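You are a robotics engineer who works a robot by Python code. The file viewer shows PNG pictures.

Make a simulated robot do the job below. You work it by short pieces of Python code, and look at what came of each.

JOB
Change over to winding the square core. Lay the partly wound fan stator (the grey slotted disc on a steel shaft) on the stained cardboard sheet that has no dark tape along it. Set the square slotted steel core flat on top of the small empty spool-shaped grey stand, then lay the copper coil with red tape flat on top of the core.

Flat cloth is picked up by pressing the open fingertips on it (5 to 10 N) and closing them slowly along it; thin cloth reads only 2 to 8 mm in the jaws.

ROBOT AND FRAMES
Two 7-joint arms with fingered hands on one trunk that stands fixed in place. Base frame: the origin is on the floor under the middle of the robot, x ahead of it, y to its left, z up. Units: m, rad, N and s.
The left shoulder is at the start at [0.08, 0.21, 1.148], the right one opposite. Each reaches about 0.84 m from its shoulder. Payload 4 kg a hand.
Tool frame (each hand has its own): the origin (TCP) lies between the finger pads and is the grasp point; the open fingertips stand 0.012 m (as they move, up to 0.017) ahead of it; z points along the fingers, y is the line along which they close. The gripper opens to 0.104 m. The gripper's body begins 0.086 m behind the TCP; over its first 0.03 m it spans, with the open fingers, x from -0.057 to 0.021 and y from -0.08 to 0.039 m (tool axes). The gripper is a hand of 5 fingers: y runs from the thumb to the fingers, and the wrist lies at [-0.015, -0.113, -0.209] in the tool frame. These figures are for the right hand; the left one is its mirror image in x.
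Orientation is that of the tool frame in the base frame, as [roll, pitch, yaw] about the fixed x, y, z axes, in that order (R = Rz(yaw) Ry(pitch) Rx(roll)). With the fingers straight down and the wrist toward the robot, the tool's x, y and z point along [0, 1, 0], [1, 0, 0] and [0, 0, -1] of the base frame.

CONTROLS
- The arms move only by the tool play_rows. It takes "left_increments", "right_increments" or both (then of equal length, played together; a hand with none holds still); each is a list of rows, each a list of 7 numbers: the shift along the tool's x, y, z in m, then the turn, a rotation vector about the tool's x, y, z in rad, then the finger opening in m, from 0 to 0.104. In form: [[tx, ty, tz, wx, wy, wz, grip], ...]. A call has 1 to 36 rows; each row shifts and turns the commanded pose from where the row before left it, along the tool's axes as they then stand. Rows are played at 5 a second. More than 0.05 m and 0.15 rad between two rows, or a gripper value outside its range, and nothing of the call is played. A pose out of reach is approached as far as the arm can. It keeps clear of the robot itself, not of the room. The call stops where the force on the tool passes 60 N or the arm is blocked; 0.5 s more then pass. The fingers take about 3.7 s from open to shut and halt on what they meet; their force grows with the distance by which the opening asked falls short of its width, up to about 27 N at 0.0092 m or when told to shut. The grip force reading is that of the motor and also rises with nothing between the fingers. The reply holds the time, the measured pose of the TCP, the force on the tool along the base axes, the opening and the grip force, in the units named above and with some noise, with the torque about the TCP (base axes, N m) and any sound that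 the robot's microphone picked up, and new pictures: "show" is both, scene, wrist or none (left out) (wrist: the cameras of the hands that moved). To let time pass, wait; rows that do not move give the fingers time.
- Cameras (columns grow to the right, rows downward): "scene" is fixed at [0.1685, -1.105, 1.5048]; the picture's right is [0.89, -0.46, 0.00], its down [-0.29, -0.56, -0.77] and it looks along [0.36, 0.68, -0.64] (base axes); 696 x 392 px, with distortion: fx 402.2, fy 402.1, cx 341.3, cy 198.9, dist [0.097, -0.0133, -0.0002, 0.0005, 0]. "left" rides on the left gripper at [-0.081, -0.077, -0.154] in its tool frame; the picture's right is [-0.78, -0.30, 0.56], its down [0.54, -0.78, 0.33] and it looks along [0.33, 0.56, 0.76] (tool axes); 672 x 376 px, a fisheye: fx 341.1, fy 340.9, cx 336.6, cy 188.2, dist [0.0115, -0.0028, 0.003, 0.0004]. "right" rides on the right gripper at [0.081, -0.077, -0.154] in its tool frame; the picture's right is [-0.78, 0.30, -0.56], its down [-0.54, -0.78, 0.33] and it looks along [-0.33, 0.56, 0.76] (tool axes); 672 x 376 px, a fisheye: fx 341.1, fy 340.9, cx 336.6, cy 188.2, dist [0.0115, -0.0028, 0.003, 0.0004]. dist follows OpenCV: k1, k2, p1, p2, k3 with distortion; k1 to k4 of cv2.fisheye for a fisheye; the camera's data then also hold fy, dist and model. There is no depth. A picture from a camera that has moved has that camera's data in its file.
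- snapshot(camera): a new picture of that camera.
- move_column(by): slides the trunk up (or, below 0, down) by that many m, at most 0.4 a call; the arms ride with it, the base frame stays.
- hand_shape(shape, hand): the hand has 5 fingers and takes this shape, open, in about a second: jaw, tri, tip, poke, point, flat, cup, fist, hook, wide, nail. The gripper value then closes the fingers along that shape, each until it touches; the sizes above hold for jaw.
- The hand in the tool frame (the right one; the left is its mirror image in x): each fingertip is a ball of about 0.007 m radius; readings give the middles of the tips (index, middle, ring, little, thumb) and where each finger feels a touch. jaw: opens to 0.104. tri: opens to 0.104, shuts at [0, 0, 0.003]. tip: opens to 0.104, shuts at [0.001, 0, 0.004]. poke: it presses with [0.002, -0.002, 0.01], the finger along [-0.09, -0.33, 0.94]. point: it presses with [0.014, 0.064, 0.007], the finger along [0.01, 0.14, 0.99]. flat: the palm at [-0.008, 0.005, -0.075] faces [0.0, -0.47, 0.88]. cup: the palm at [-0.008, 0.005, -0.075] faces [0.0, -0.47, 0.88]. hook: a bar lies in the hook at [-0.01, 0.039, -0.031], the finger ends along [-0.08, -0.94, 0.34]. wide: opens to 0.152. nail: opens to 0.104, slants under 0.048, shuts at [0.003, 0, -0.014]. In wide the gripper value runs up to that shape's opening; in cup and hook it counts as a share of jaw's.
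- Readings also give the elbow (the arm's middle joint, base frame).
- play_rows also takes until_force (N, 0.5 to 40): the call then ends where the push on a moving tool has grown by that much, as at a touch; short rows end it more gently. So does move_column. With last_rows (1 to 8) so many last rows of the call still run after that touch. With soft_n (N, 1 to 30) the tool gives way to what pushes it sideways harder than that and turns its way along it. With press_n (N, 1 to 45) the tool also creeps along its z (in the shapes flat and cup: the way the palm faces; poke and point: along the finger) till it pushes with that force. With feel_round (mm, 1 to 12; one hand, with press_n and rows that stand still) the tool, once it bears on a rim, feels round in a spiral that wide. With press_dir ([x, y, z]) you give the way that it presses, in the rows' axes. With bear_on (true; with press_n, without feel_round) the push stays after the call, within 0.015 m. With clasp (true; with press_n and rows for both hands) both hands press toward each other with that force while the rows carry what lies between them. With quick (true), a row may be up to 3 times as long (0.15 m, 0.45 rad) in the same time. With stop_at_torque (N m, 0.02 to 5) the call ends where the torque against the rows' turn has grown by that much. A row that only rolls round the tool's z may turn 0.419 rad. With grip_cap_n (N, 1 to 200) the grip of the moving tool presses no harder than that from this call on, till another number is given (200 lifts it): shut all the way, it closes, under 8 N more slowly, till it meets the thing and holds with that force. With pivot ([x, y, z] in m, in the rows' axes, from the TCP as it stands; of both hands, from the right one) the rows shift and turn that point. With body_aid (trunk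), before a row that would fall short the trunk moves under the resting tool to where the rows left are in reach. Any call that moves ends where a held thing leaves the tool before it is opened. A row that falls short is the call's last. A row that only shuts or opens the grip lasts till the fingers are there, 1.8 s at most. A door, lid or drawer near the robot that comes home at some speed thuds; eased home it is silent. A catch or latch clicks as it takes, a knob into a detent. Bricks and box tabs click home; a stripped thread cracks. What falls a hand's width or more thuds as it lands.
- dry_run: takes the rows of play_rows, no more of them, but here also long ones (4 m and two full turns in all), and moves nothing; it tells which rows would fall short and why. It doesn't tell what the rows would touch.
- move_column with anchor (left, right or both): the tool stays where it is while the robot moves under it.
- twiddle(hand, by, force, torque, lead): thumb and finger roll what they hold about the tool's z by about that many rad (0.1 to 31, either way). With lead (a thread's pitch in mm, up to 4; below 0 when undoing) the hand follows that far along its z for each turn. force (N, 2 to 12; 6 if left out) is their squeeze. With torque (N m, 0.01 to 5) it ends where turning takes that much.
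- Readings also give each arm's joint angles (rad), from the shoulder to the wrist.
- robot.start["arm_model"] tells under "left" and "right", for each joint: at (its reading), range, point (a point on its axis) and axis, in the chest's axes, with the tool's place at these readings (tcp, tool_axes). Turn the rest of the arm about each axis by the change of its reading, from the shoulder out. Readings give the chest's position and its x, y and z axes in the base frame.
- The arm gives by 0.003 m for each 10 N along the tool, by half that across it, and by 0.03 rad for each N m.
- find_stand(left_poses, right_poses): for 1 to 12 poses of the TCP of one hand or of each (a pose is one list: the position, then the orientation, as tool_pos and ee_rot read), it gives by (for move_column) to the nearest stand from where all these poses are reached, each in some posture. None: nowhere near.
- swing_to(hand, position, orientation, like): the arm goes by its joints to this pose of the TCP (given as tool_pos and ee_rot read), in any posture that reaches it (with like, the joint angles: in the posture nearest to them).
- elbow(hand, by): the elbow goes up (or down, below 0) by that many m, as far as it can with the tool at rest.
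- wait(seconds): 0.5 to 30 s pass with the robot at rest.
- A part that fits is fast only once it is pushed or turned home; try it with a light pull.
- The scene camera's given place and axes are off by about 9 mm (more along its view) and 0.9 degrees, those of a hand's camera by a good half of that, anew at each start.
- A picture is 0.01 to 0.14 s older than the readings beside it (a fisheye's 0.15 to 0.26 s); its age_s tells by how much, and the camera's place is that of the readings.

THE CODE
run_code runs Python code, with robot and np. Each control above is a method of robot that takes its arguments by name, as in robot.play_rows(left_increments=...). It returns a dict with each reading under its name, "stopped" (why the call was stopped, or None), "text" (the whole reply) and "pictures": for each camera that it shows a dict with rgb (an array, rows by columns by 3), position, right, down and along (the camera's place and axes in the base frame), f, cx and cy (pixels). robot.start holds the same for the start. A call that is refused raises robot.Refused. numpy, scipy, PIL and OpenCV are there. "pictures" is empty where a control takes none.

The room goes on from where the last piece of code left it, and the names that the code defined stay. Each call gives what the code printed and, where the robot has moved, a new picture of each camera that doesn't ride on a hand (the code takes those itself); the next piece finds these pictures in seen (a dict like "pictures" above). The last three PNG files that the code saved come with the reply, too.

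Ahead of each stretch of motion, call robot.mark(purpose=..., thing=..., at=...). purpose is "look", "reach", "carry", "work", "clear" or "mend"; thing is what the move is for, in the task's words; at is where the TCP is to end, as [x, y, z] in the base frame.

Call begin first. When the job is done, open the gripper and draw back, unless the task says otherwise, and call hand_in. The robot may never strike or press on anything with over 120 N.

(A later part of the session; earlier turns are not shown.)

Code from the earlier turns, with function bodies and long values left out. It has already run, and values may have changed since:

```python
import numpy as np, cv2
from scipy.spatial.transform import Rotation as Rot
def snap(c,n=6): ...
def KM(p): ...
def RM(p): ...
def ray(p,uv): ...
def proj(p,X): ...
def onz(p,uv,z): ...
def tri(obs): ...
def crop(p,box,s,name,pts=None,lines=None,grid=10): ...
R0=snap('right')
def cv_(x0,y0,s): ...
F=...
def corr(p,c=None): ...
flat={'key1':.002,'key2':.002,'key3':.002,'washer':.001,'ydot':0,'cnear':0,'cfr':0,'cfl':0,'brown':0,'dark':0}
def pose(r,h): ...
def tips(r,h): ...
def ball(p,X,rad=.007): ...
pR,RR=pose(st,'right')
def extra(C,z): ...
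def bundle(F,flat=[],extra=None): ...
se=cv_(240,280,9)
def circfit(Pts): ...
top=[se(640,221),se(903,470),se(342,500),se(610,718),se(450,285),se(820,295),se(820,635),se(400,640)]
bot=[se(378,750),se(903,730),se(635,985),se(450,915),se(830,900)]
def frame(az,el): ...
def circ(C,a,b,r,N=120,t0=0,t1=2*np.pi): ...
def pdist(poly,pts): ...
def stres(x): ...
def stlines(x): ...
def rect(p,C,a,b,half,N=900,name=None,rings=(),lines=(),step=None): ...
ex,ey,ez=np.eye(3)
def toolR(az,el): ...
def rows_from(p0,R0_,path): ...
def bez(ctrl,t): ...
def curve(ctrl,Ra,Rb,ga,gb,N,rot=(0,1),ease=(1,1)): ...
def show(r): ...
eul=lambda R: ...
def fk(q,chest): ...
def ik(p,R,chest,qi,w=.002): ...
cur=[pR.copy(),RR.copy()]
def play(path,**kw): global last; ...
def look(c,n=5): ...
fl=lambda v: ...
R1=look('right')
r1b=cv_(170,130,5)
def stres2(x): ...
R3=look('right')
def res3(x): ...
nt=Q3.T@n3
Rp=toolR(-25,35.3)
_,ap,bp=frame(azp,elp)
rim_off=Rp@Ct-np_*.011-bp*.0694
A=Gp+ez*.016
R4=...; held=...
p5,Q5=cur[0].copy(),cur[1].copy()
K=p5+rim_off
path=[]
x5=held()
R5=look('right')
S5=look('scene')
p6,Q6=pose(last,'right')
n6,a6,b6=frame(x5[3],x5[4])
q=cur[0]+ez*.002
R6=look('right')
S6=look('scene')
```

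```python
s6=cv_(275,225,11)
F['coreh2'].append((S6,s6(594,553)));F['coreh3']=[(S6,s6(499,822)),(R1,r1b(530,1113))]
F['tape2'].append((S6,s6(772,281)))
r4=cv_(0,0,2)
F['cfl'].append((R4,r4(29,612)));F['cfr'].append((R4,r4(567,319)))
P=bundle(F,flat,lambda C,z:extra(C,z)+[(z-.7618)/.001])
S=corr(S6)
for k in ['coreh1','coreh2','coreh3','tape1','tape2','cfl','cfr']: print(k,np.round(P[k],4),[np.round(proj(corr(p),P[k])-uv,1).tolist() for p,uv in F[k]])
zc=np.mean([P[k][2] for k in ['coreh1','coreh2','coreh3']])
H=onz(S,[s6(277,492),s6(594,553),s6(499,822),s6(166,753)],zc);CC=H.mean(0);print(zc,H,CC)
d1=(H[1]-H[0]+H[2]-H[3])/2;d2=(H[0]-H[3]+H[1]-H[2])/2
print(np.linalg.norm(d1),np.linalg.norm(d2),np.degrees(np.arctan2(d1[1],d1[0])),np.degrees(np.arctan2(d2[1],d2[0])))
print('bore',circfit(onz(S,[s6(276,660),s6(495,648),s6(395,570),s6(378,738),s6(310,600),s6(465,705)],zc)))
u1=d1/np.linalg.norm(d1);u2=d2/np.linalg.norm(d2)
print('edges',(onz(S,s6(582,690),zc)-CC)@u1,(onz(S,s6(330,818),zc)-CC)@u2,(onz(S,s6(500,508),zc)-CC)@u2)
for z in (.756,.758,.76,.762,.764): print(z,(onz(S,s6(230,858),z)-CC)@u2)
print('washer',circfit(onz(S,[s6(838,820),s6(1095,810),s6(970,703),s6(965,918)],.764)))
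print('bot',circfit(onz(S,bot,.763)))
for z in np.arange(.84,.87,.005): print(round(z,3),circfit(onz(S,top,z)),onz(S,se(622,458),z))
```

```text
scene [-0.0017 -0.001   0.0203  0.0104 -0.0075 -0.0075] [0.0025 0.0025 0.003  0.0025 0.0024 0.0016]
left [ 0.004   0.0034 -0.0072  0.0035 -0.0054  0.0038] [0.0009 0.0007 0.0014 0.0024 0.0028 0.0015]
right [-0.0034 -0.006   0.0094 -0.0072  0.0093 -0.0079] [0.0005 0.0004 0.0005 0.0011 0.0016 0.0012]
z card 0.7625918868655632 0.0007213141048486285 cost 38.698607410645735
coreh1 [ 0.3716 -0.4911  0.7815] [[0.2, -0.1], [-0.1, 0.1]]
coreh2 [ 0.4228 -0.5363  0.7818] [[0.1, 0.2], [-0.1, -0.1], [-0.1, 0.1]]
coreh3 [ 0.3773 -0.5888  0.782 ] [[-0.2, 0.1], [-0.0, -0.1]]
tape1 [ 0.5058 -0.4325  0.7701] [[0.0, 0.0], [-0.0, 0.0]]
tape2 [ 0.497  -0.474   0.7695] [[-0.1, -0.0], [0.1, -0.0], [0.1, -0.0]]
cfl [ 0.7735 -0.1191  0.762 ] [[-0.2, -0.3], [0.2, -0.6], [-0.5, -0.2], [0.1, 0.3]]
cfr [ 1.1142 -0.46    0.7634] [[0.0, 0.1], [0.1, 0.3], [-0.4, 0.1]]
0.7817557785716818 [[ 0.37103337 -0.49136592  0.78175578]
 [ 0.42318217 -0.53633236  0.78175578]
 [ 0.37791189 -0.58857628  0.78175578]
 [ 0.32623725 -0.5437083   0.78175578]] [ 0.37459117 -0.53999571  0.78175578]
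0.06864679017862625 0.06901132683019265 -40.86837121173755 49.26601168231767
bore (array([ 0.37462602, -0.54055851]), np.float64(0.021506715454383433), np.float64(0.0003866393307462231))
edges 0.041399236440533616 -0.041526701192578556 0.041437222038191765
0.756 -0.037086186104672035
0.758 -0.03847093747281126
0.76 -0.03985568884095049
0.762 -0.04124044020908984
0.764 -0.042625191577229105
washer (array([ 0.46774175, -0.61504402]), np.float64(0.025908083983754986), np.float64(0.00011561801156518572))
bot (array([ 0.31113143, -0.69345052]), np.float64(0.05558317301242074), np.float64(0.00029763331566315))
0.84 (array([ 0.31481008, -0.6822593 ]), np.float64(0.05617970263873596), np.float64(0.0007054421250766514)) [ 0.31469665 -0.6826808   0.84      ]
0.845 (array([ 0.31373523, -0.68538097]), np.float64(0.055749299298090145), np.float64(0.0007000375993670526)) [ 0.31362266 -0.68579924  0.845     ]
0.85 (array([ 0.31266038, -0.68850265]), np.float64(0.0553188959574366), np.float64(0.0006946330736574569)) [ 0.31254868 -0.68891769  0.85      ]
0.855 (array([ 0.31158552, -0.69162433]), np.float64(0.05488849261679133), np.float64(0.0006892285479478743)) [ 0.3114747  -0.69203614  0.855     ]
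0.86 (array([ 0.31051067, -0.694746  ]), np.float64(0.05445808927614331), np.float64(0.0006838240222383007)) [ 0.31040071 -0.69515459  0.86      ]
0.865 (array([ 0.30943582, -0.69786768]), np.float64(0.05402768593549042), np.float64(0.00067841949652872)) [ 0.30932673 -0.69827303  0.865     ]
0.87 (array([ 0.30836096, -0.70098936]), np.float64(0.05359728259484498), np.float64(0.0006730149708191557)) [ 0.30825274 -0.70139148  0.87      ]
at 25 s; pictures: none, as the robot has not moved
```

```python
Rk=toolR(-40.8,0);CC=np.array([.3746,-.5402,.7818]);Gk=np.r_[(CC+Rk[:,0]*.004)[:2],.776]
W=cur[0]+b6*.062-a6*.012
path1=curve([cur[0],cur[0]+b6*.04,W],cur[1],cur[1],.052,.06,5,ease=(1,0))
prek=Gk+ez*.045
path2=curve([W,W+b6*.04-a6*.08,prek+[.03,.03,.10],prek],cur[1],Rk,.06,.104,17,rot=(.08,.92))
d=robot.dry_run(right_increments=rows_from(cur[0],cur[1],path1+path2+[(Gk,Rk,.104)]))['text'];print(d)
print(np.round([q for q,_,_ in path2],3))
if 'every row' in d:
    robot.mark(purpose='clear',thing='partly wound fan stator',at=fl(W))
    r=play(path1)
    if not r['stopped']:
        robot.mark(purpose='reach',thing='square slotted steel core',at=fl(Gk))
        r=play(path2)
    R7=look('right');S7=look('scene')
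    def corelines(c,az):
        u=np.array([np.cos(az),np.sin(az),0]);v=np.cross(ez,u);sq=np.array([c+.0415*(i*u+j*v) for i,j in [(1,1),(1,-1),(-1,-1),(-1,1),(1,1)]])
        return [sq,sq-ez*.021,circ(c,u,v,.0215)]
    SC=np.array([.311,-.6935,.858])
    stand=[circ(SC,ex,ey,.055),circ(SC,ex,ey,.01),circ(SC-ez*.095,ex,ey,.055)]
    crop(corr(R7),(0,0,672,376),2,'a.png',lines=corelines(CC,np.radians(-40.8))+stand+stlines(x5),grid=0)
    crop(corr(S7),(250,200,380,330),8,'b.png',lines=corelines(CC,np.radians(-40.8))+[ball(corr(S7),X) for X in tips(last,'right')])
```

```text
every row is in reach
right fingertips at the last pose, as now bent (base frame): [[0.408, -0.557, 0.77], [0.397, -0.57, 0.77], [0.387, -0.582, 0.774], [0.378, -0.594, 0.786], [0.353, -0.518, 0.771]]
[[ 0.699 -0.251  0.904]
 [ 0.687 -0.26   0.908]
 [ 0.669 -0.276  0.912]
 [ 0.646 -0.296  0.916]
 [ 0.62  -0.318  0.917]
 [ 0.594 -0.341  0.917]
 [ 0.568 -0.364  0.916]
 [ 0.542 -0.388  0.913]
 [ 0.516 -0.411  0.909]
 [ 0.49  -0.434  0.903]
 [ 0.465 -0.456  0.895]
 [ 0.44  -0.479  0.885]
 [ 0.417 -0.5    0.871]
 [ 0.398 -0.518  0.855]
 [ 0.385 -0.53   0.839]
 [ 0.379 -0.536  0.826]
 [ 0.377 -0.537  0.821]]
stopped None
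time_s 26.2
right_tool_pos [0.7024, -0.2486, 0.9013]
right_ee_rot [2.371, 0.029, 1.13]
right_force [-0.8, -0.1, -0.8]
right_wrist_torque [-0.03, 0.0, -0.01]
right_finger_gap 0.0604
right_gripper_force 0.1
right_fingertips [[0.0068, 0.0376, 0.0042], [-0.0123, 0.0367, 0.004], [-0.0267, 0.0377, -0.0001], [-0.0434, 0.0386, -0.0118], [-0.0001, -0.0376, 0.0029]]
right_joint angles [0.412, 0.634, -0.843, 1.335, -0.756, -0.929, 1.175]
right_elbow [0.227, -0.2919, 0.8977]
chest position [0.0038, -0.0009, 1.1479]
  | right_shape: jaw
  | right joints allow a turn about the tool's z of: [2.269, -1.396]
err [-0.0002 -0.0009 -0.0004] [-0.0022  0.0003  0.0009]
stopped None
time_s 29.9
right_tool_pos [0.3797, -0.5407, 0.8198]
right_ee_rot [3.14, -0.001, 0.863]
right_force [-1.1, -0.9, 0.3]
right_wrist_torque [0.01, 0.02, 0.01]
right_finger_gap 0.0987
right_gripper_force 0.0
right_fingertips [[0.0064, 0.0586, 0.0032], [-0.0114, 0.0588, 0.0046], [-0.028, 0.0599, -0.0002], [-0.0438, 0.0574, -0.0195], [0.0001, -0.0599, 0.0]]
right_joint angles [1.372, 0.403, -0.557, 1.754, 0.257, -1.438, -0.021]
right_elbow [0.0928, -0.3105, 0.864]
chest position [0.0026, -0.0013, 1.1483]
  | right_shape: jaw
  | right joints allow a turn about the tool's z of: [3.316, -3.142]
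err [ 0.0025 -0.0035 -0.0012] [-0.0016  0.001  -0.0043]
at 30 s; pictures: scene, a.png, b.png
```

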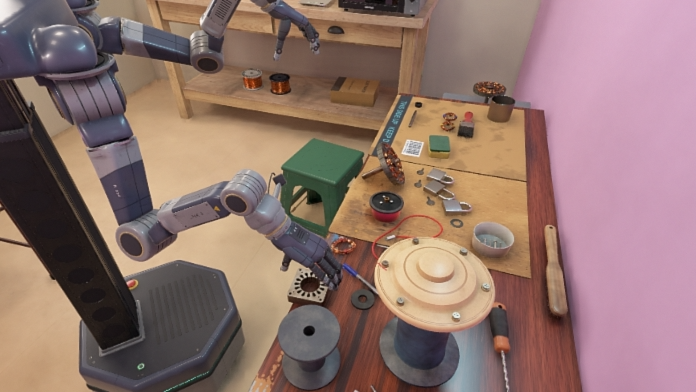

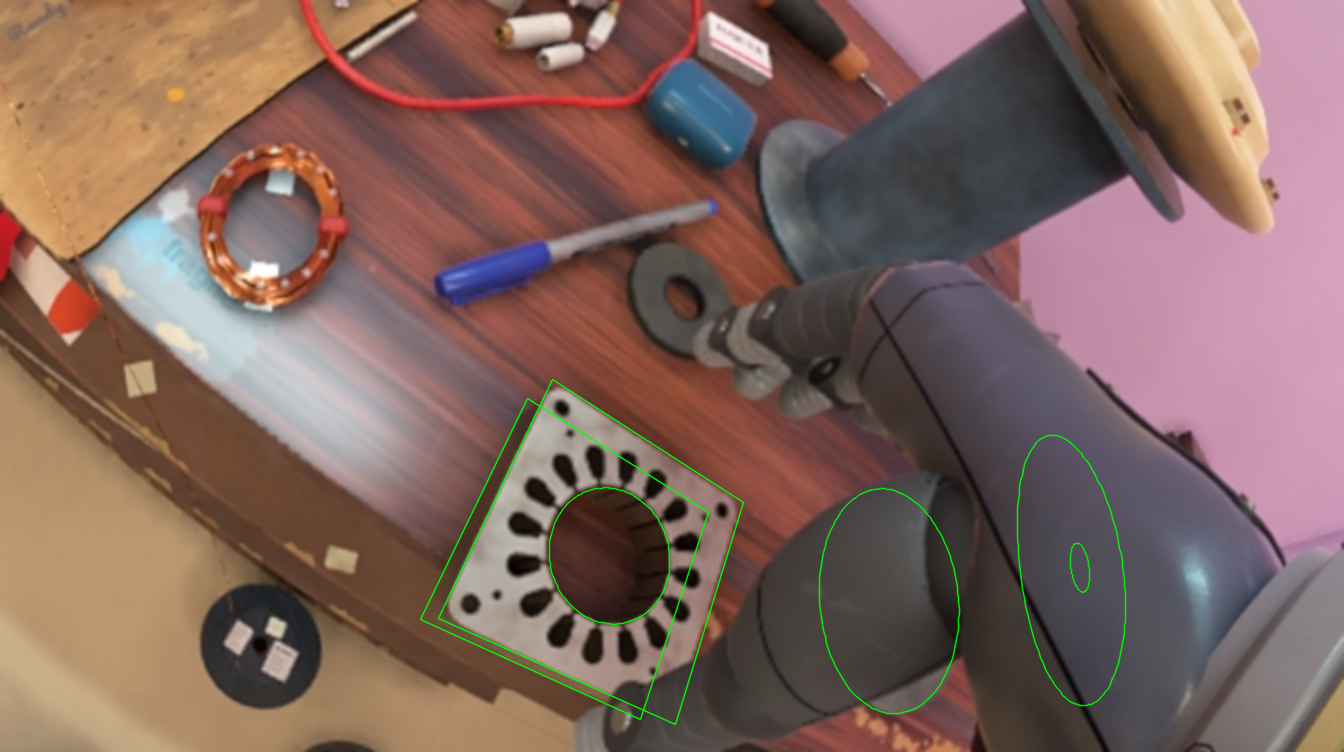

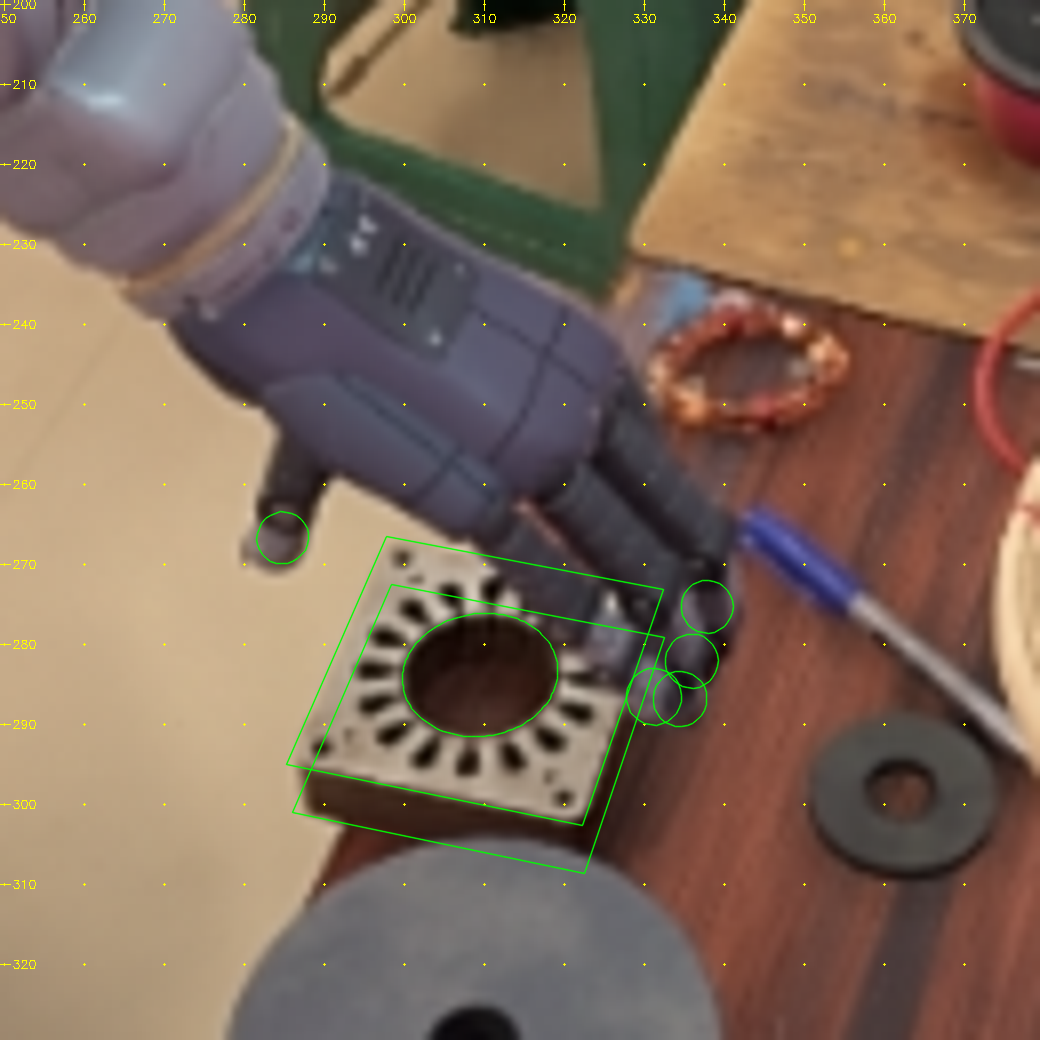

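```python
camT=RR.T@(R0['position']-pR);camR=RR.T@RM(R0)
def tcp_of(p):
    Q=RM(p)@camR.T;return p['position']-Q@camT,Q
p7,Q7=tcp_of(R7);print(p7,eul(Q7))
cur[0]=(p7+pose(last,'right')[0])/2
path=curve([cur[0],Gk+ez*.028,Gk+ez*.018,Gk],Rk,Rk,.104,.100,7)+[(Gk,Rk,0)]*3
r=play(path)
R8=look('right');S8=look('scene')
crop(corr(R8),(0,0,672,376),2,'a.png',lines=corelines(CC,np.radians(-40.8))+stand,grid=0)
crop(corr(S8),(250,220,380,350),8,'b.png',lines=corelines(CC,np.radians(-40.8))+[ball(corr(S8),X) for X in tips(last,'right')])
```

```text
[ 0.3787688  -0.54088537  0.8201368 ] [np.float64(3.1378956659321067), np.float64(-0.0032184624432995967), np.float64(0.862761352565586)]
stopped None
time_s 33.3
right_tool_pos [0.377, -0.5356, 0.7762]
right_ee_rot [3.136, -0.001, 0.866]
right_force [-0.9, 1.2, -0.2]
right_wrist_torque [-0.07, -0.09, 0.04]
right_finger_gap 0.0841
right_gripper_force 27.3
right_fingertips [[0.0052, 0.0442, 0.0039], [-0.011, 0.0441, 0.0039], [-0.0285, 0.0446, 0.0], [-0.042, 0.0547, -0.0182], [0.0008, -0.0458, 0.005]]
right_joint angles [1.382, 0.3, -0.559, 1.696, 0.218, -1.297, -0.072]
right_elbow [0.0834, -0.2807, 0.8564]
chest position [0.0025, -0.0011, 1.1483]
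  | right_mean force: [-0.73, 0.41, 0.54]
  | right_shape: jaw
  | right_touch: [[0.0058, 0.0407, 0.0037], [-0.0111, 0.0397, 0.0038], [-0.0275, 0.0392, -0.0006], -, [0.0012, -0.0398, -0.0041]]
  | right joints allow a turn about the tool's z of: [3.316, -3.142]
err [-0.0002  0.0016  0.0002] [-0.0056  0.001  -0.0073]
at 33 s; pictures: scene, a.png, b.png
```

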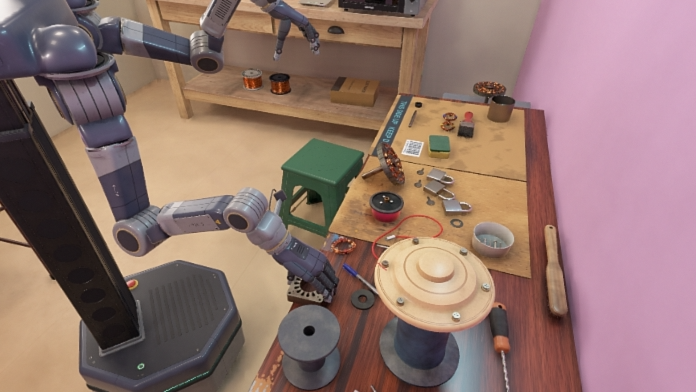

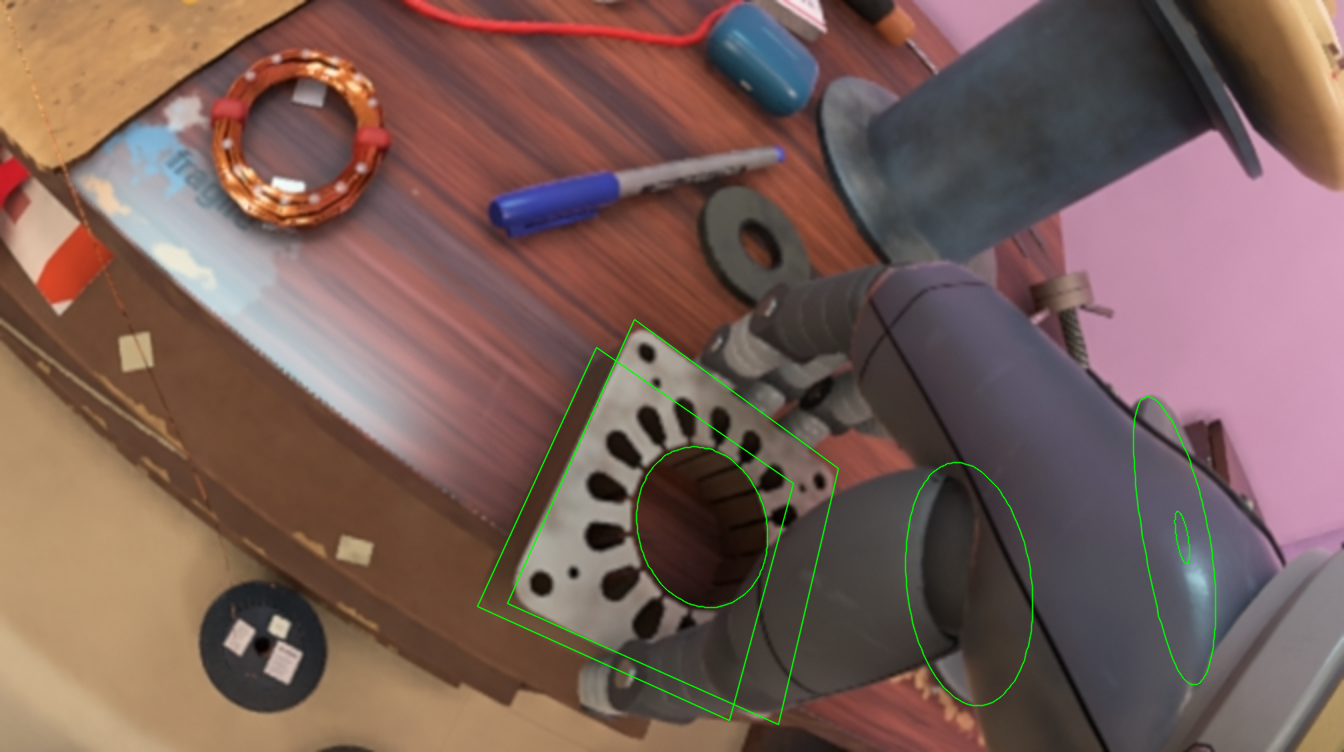

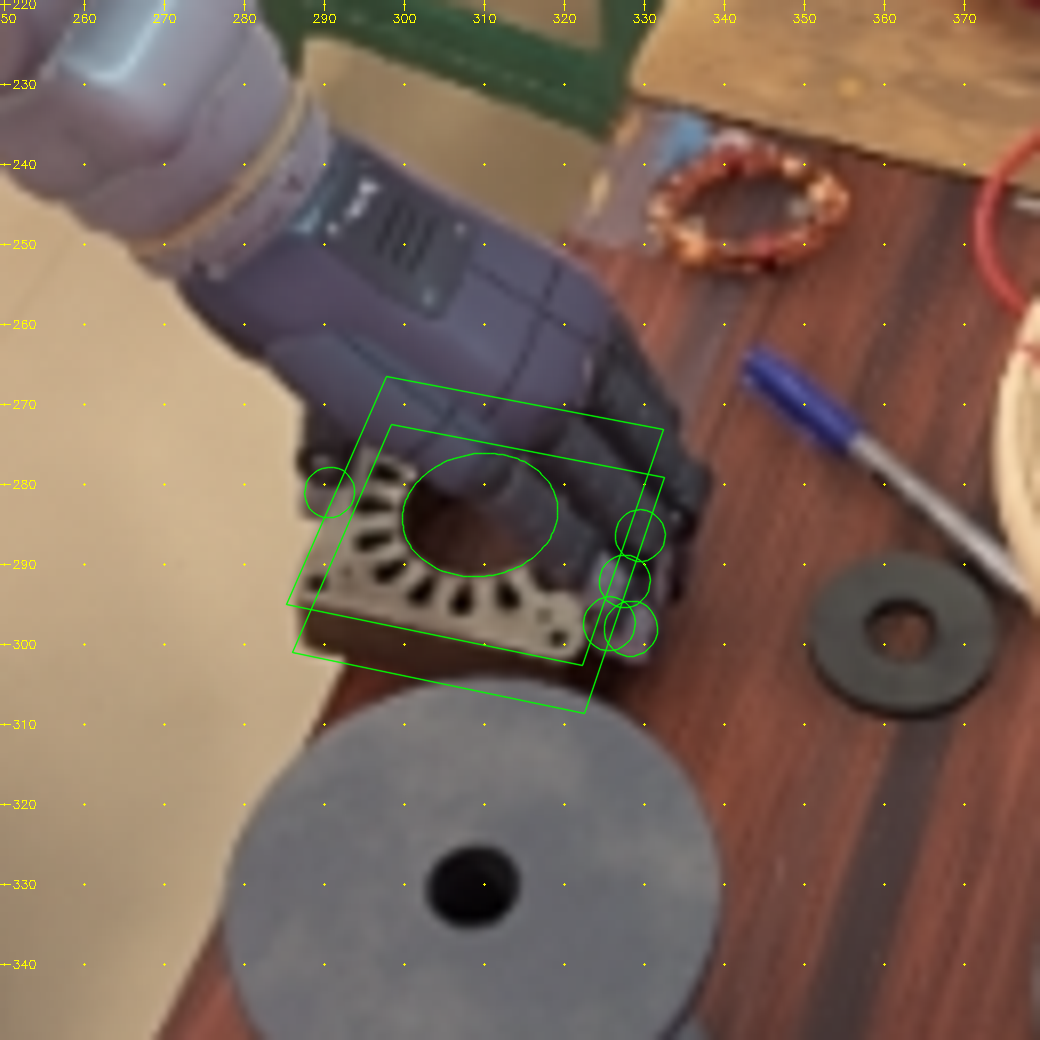

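```python
Gs=np.r_[(SC+Rk[:,0]*.004)[:2],.874]
robot.mark(purpose='carry',thing='square slotted steel core',at=fl(Gs))
U2=Gk+ez*.035+Rk[:,1]*.004
r=play(curve([Gk,Gk+ez*.015,U2],Rk,Rk,0,0,5,ease=(1,0)))
R9=look('right');S9=look('scene')
p8,Q8=tcp_of(R8);p9,Q9=tcp_of(R9);C9=CC+p9-p8
crop(corr(R9),(0,0,672,376),2,'a.png',lines=corelines(C9,np.radians(-40.8))+stand,grid=0)
crop(corr(S9),(250,220,380,350),8,'b.png',lines=corelines(C9,np.radians(-40.8)))
crop(corr(S9),(240,130,440,290),7,'c.png',grid=0)
```

```text
stopped None
time_s 34.7
right_tool_pos [0.3786, -0.539, 0.8109]
right_ee_rot [3.139, -0.003, 0.862]
right_force [0.5, 0.9, -4.6]
right_wrist_torque [0.03, 0.03, -0.01]
right_finger_gap 0.0841
right_gripper_force 27.4
right_fingertips [[0.0058, 0.044, 0.0043], [-0.011, 0.0441, 0.0039], [-0.0285, 0.0446, 0.0], [-0.042, 0.0547, -0.0182], [0.0008, -0.0458, 0.005]]
right_joint angles [1.358, 0.379, -0.539, 1.744, 0.243, -1.414, -0.035]
right_elbow [0.092, -0.303, 0.8635]
chest position [0.003, -0.0018, 1.1483]
  | right_shape: jaw
  | right_touch: [[0.0057, 0.0405, 0.0037], [-0.0109, 0.0401, 0.0045], [-0.0271, 0.0393, -0.0003], -, [0.0013, -0.0411, -0.0044]]
  | right joints allow a turn about the tool's z of: [3.316, -3.142]
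err [-0.0016  0.0008 -0.0001] [-0.0026  0.003  -0.0033]
at 35 s; pictures: scene, a.png, b.png, c.png
```

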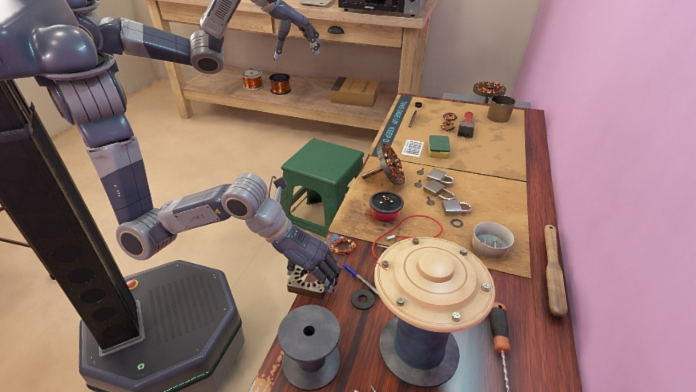

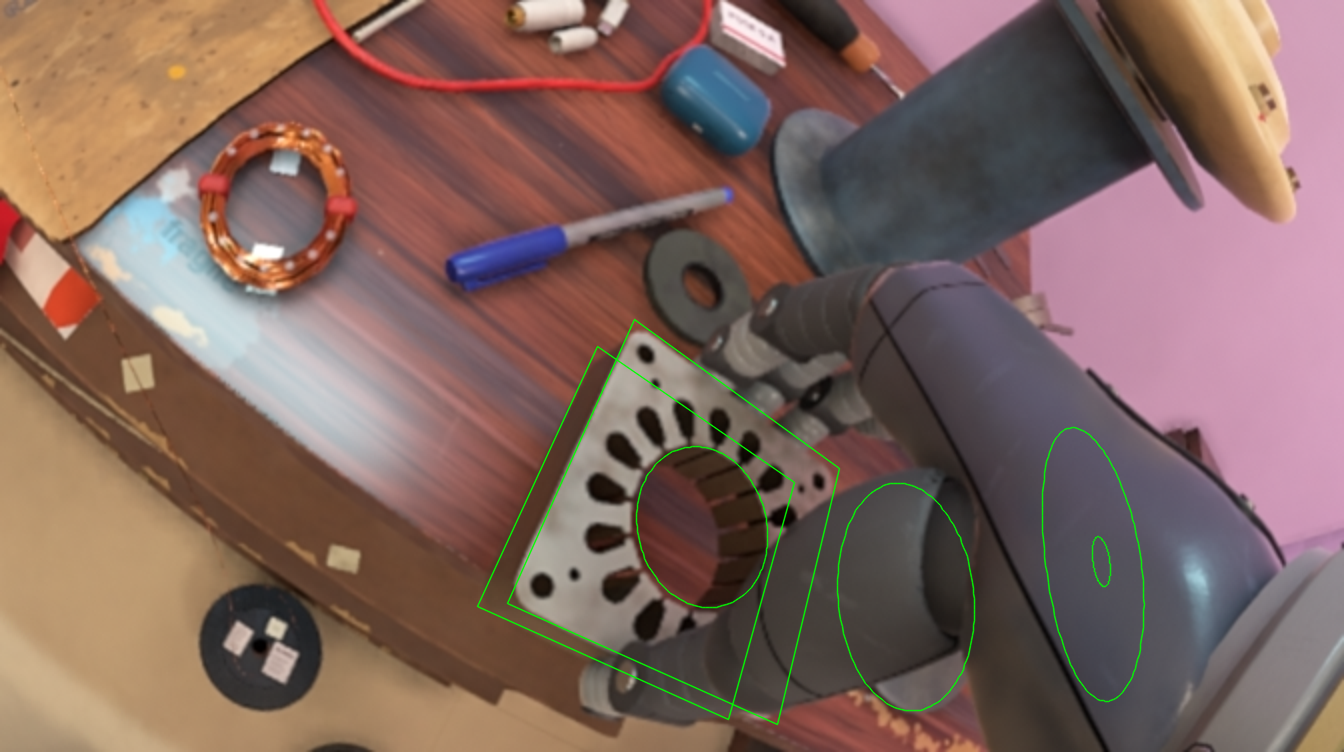

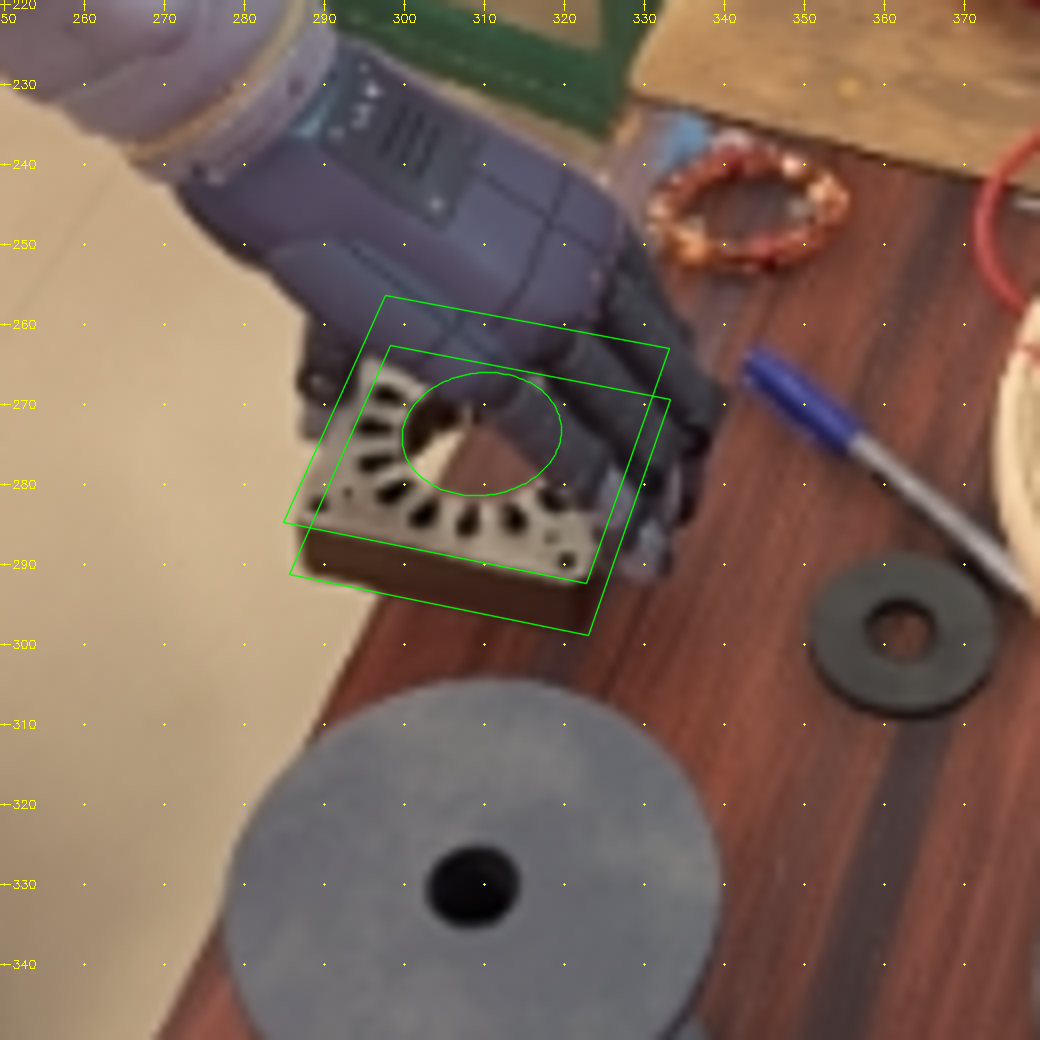

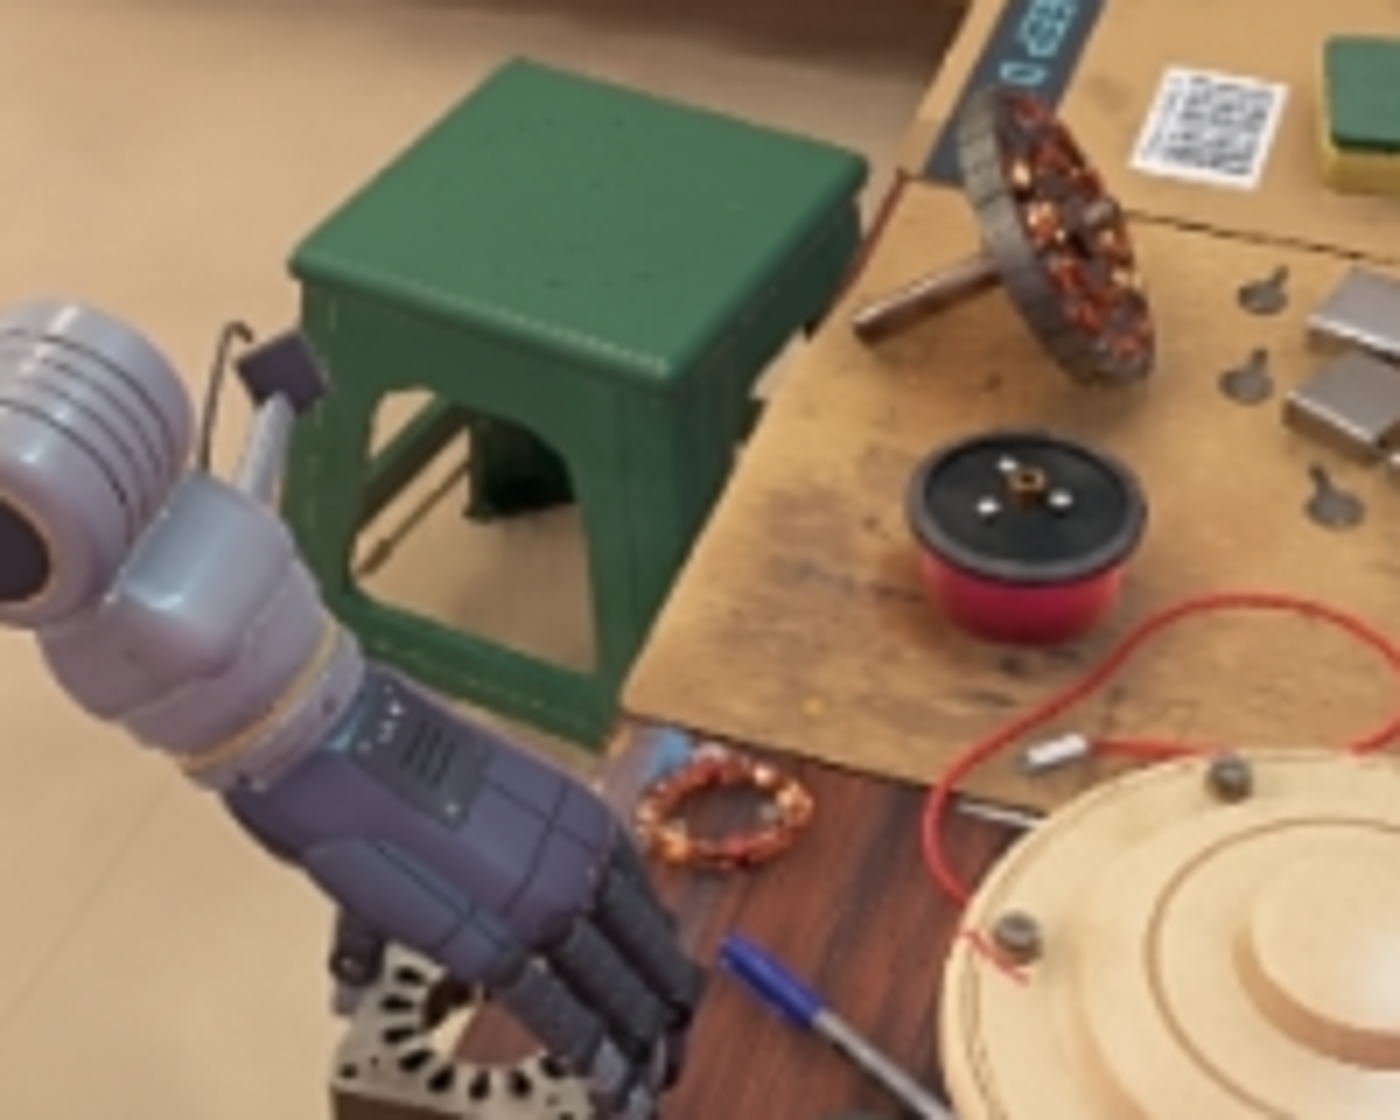

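```python
print(tri([(corr(S9),se(622,458)),(corr(R3),r4(893,729))]))
BIG=[circ(np.array([.51,-.764,.966]),ex,ey,.10)]
crop(corr(R3),(300,40,500,376),4,'a.png',lines=stand+BIG,grid=0)
crop(corr(R7),(420,0,672,200),5,'b.png',lines=stand+BIG,grid=0)
crop(corr(S9),(260,220,520,392),5,'c.png',lines=stand+BIG,grid=0)
```

```text
(array([ 0.31151395, -0.69589502,  0.86072431]), [0.0012989495633453517, 0.0012989495633453094])
at 35 s; pictures: a.png, b.png, c.png
```

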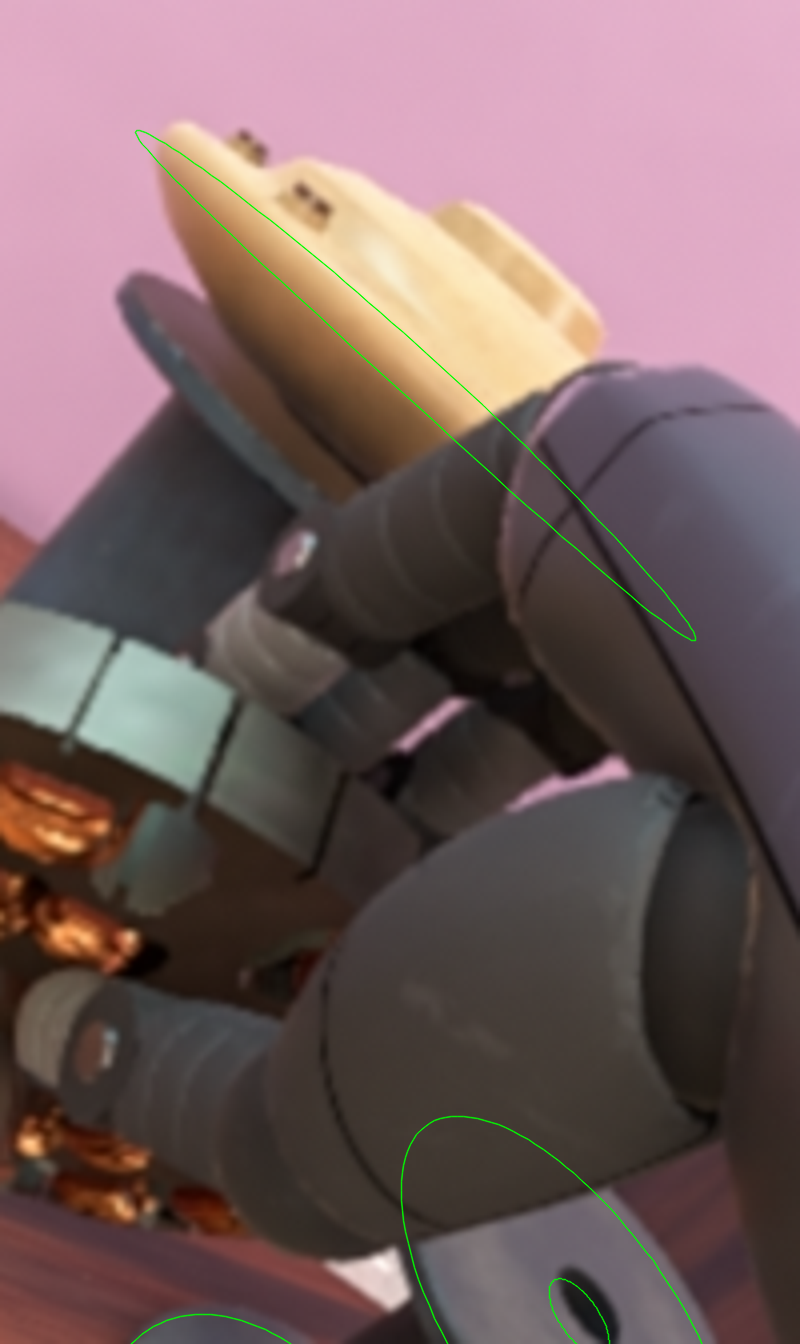

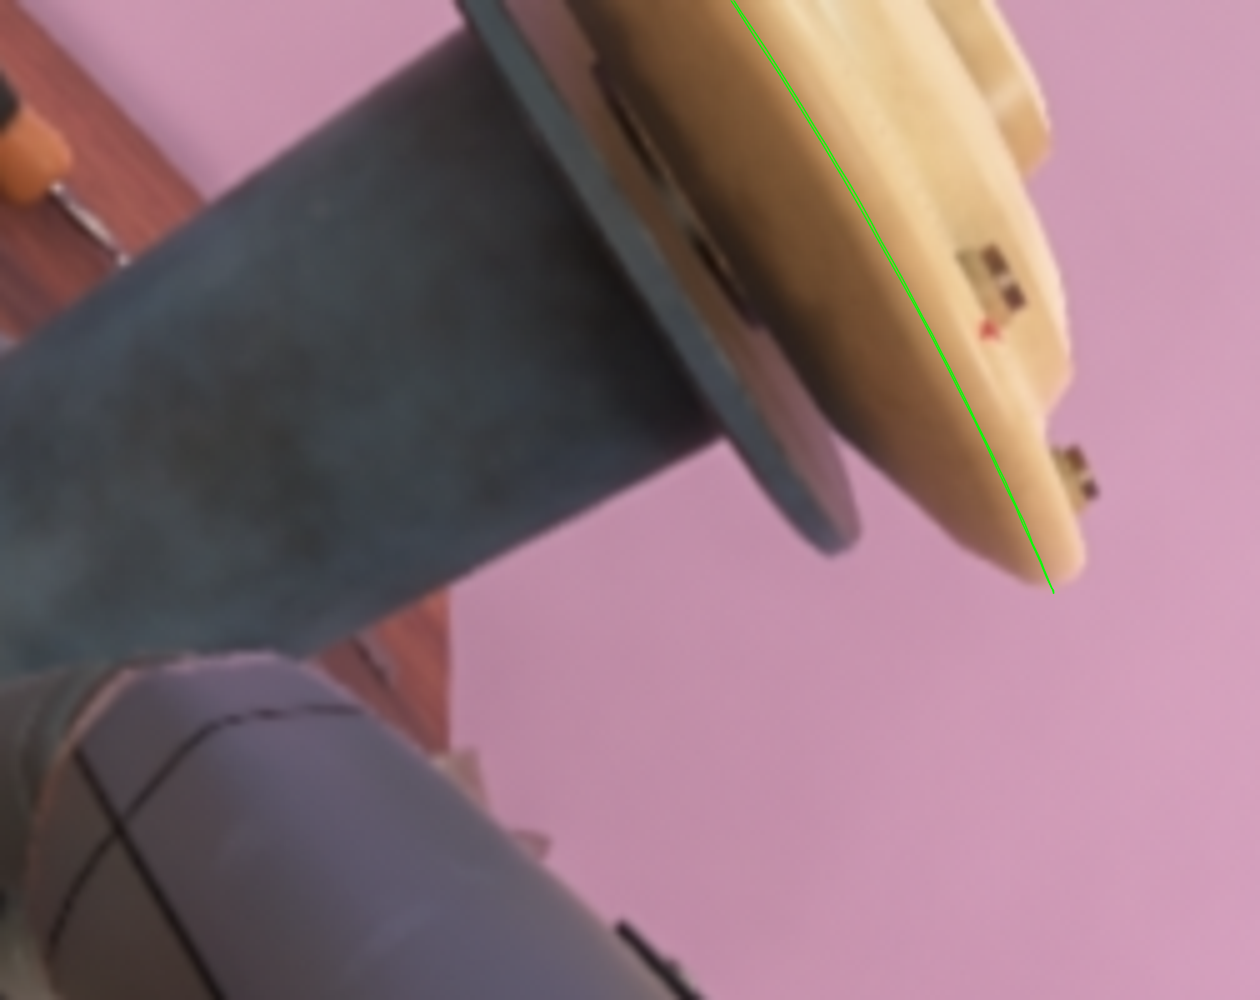

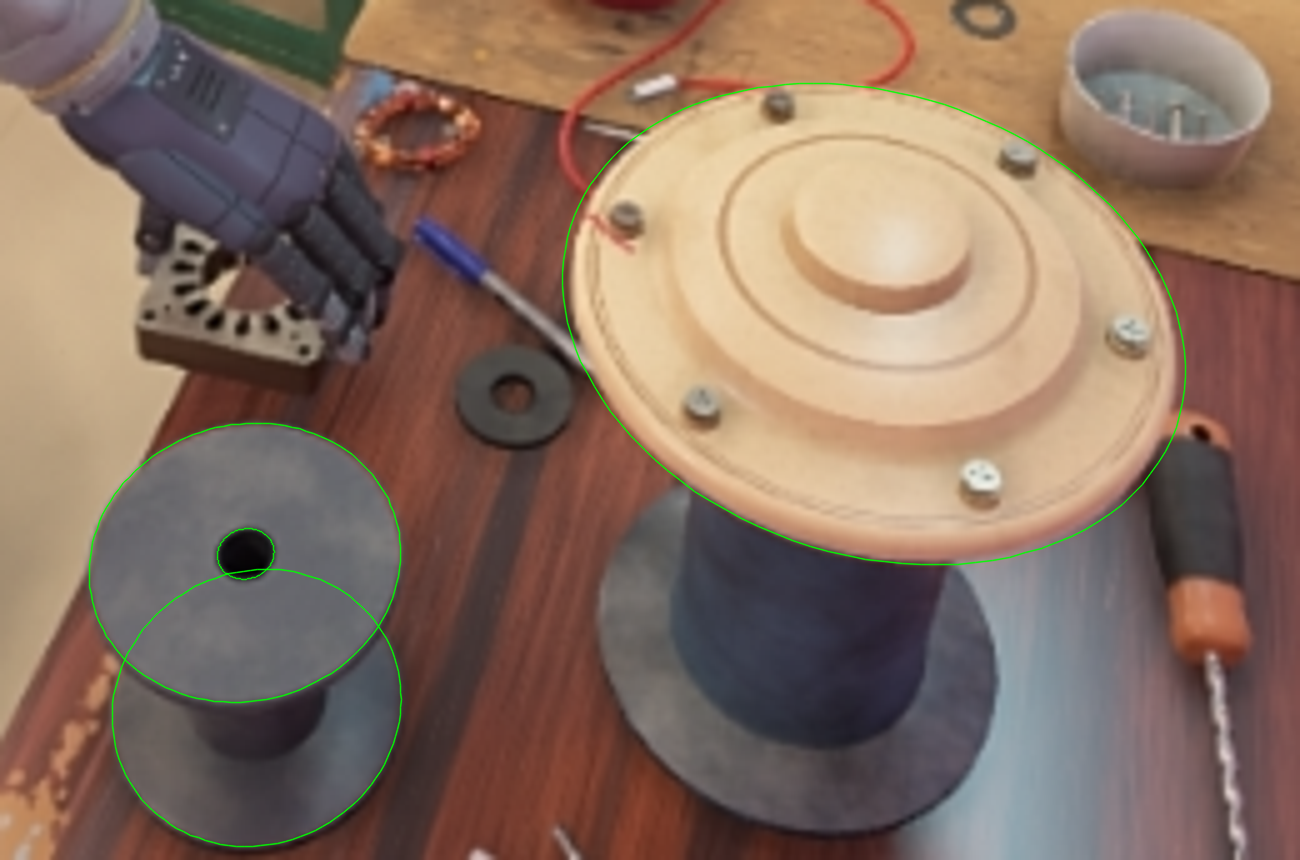

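```python
SC=np.array([.311,-.695,.860]);stand=[circ(SC,ex,ey,.055),circ(SC,ex,ey,.01)]
Rs=toolR(-50,0);Gs=np.r_[(SC+Rs[:,0]*.0047+Rs[:,1]*.0005)[:2],.8765]
cur[0]=(p9+pose(last,'right')[0])/2
A2=Gs+ez*.013
path=curve([cur[0],cur[0]+ez*.11,A2+[.025,.06,.045],A2+[0,0,.03],A2],Rk,Rs,0,0,17,rot=(.2,.9))
print(np.round([[np.linalg.norm((q-SC)[:2])-.055-.058,q[2]-.0165-.86] for q,_,_ in path],3))
d=robot.dry_run(right_increments=rows_from(cur[0],cur[1],path))['text'];print(d)
ok=all(max(np.linalg.norm((q-SC)[:2])-.113,q[2]-.8765)>.012 for q,_,_ in path)
if ok and 'every row' in d:
    robot.mark(purpose='carry',thing='square slotted steel core',at=fl(Gs))
    r=play(path)
    R10=look('right');S10=look('scene');p10,Q10=tcp_of(R10);C10=p10+Q10@[-.0047,-.0005,-.0055]
    print(C10)
    crop(corr(R10),(0,0,672,376),2,'a.png',lines=corelines(C10,np.radians(-50))+stand,grid=0)
    crop(corr(S10),(250,250,380,380),8,'b.png',lines=corelines(C10,np.radians(-50))+stand)
```

```text
[[ 0.057 -0.063]
 [ 0.057 -0.055]
 [ 0.055 -0.042]
 [ 0.051 -0.027]
 [ 0.044 -0.01 ]
 [ 0.034  0.005]
 [ 0.021  0.018]
 [ 0.006  0.028]
 [-0.011  0.035]
 [-0.028  0.04 ]
 [-0.046  0.042]
 [-0.064  0.041]
 [-0.082  0.038]
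 [-0.096  0.032]
 [-0.105  0.023]
 [-0.108  0.016]
 [-0.108  0.013]]
every row is in reach
right fingertips at the last pose, as now bent (base frame): [[0.35, -0.722, 0.885], [0.337, -0.733, 0.885], [0.324, -0.744, 0.889], [0.319, -0.762, 0.907], [0.288, -0.656, 0.883]]
stopped None
time_s 38.8
right_tool_pos [0.316, -0.6937, 0.8891]
right_ee_rot [3.139, -0.003, 0.7]
right_force [0.6, -0.6, -5.1]
right_wrist_torque [0.0, -0.05, 0.0]
right_finger_gap 0.0848
right_gripper_force 26.8
right_fingertips [[0.0061, 0.0438, 0.0047], [-0.011, 0.0441, 0.0039], [-0.0285, 0.0446, 0.0], [-0.042, 0.0547, -0.0182], [0.0005, -0.0459, 0.0052]]
right_joint angles [1.464, 0.789, -0.384, 1.403, 0.41, -1.487, -0.12]
right_elbow [0.095, -0.4092, 0.9255]
chest position [0.0028, -0.0029, 1.1478]
  | right_shape: jaw
  | right_touch: [[0.0061, 0.0395, 0.0029], [-0.0118, 0.0394, 0.0045], [-0.0278, 0.0378, 0.0], -, [0.0004, -0.0413, -0.0043]]
  | right joints allow a turn about the tool's z of: [2.443, -1.571]
err [ 0.0011 -0.0013 -0.0004] [-0.0026  0.003  -0.0019]
[ 0.31244807 -0.69477202  0.89525034]
at 39 s; pictures: scene, a.png, b.png
```

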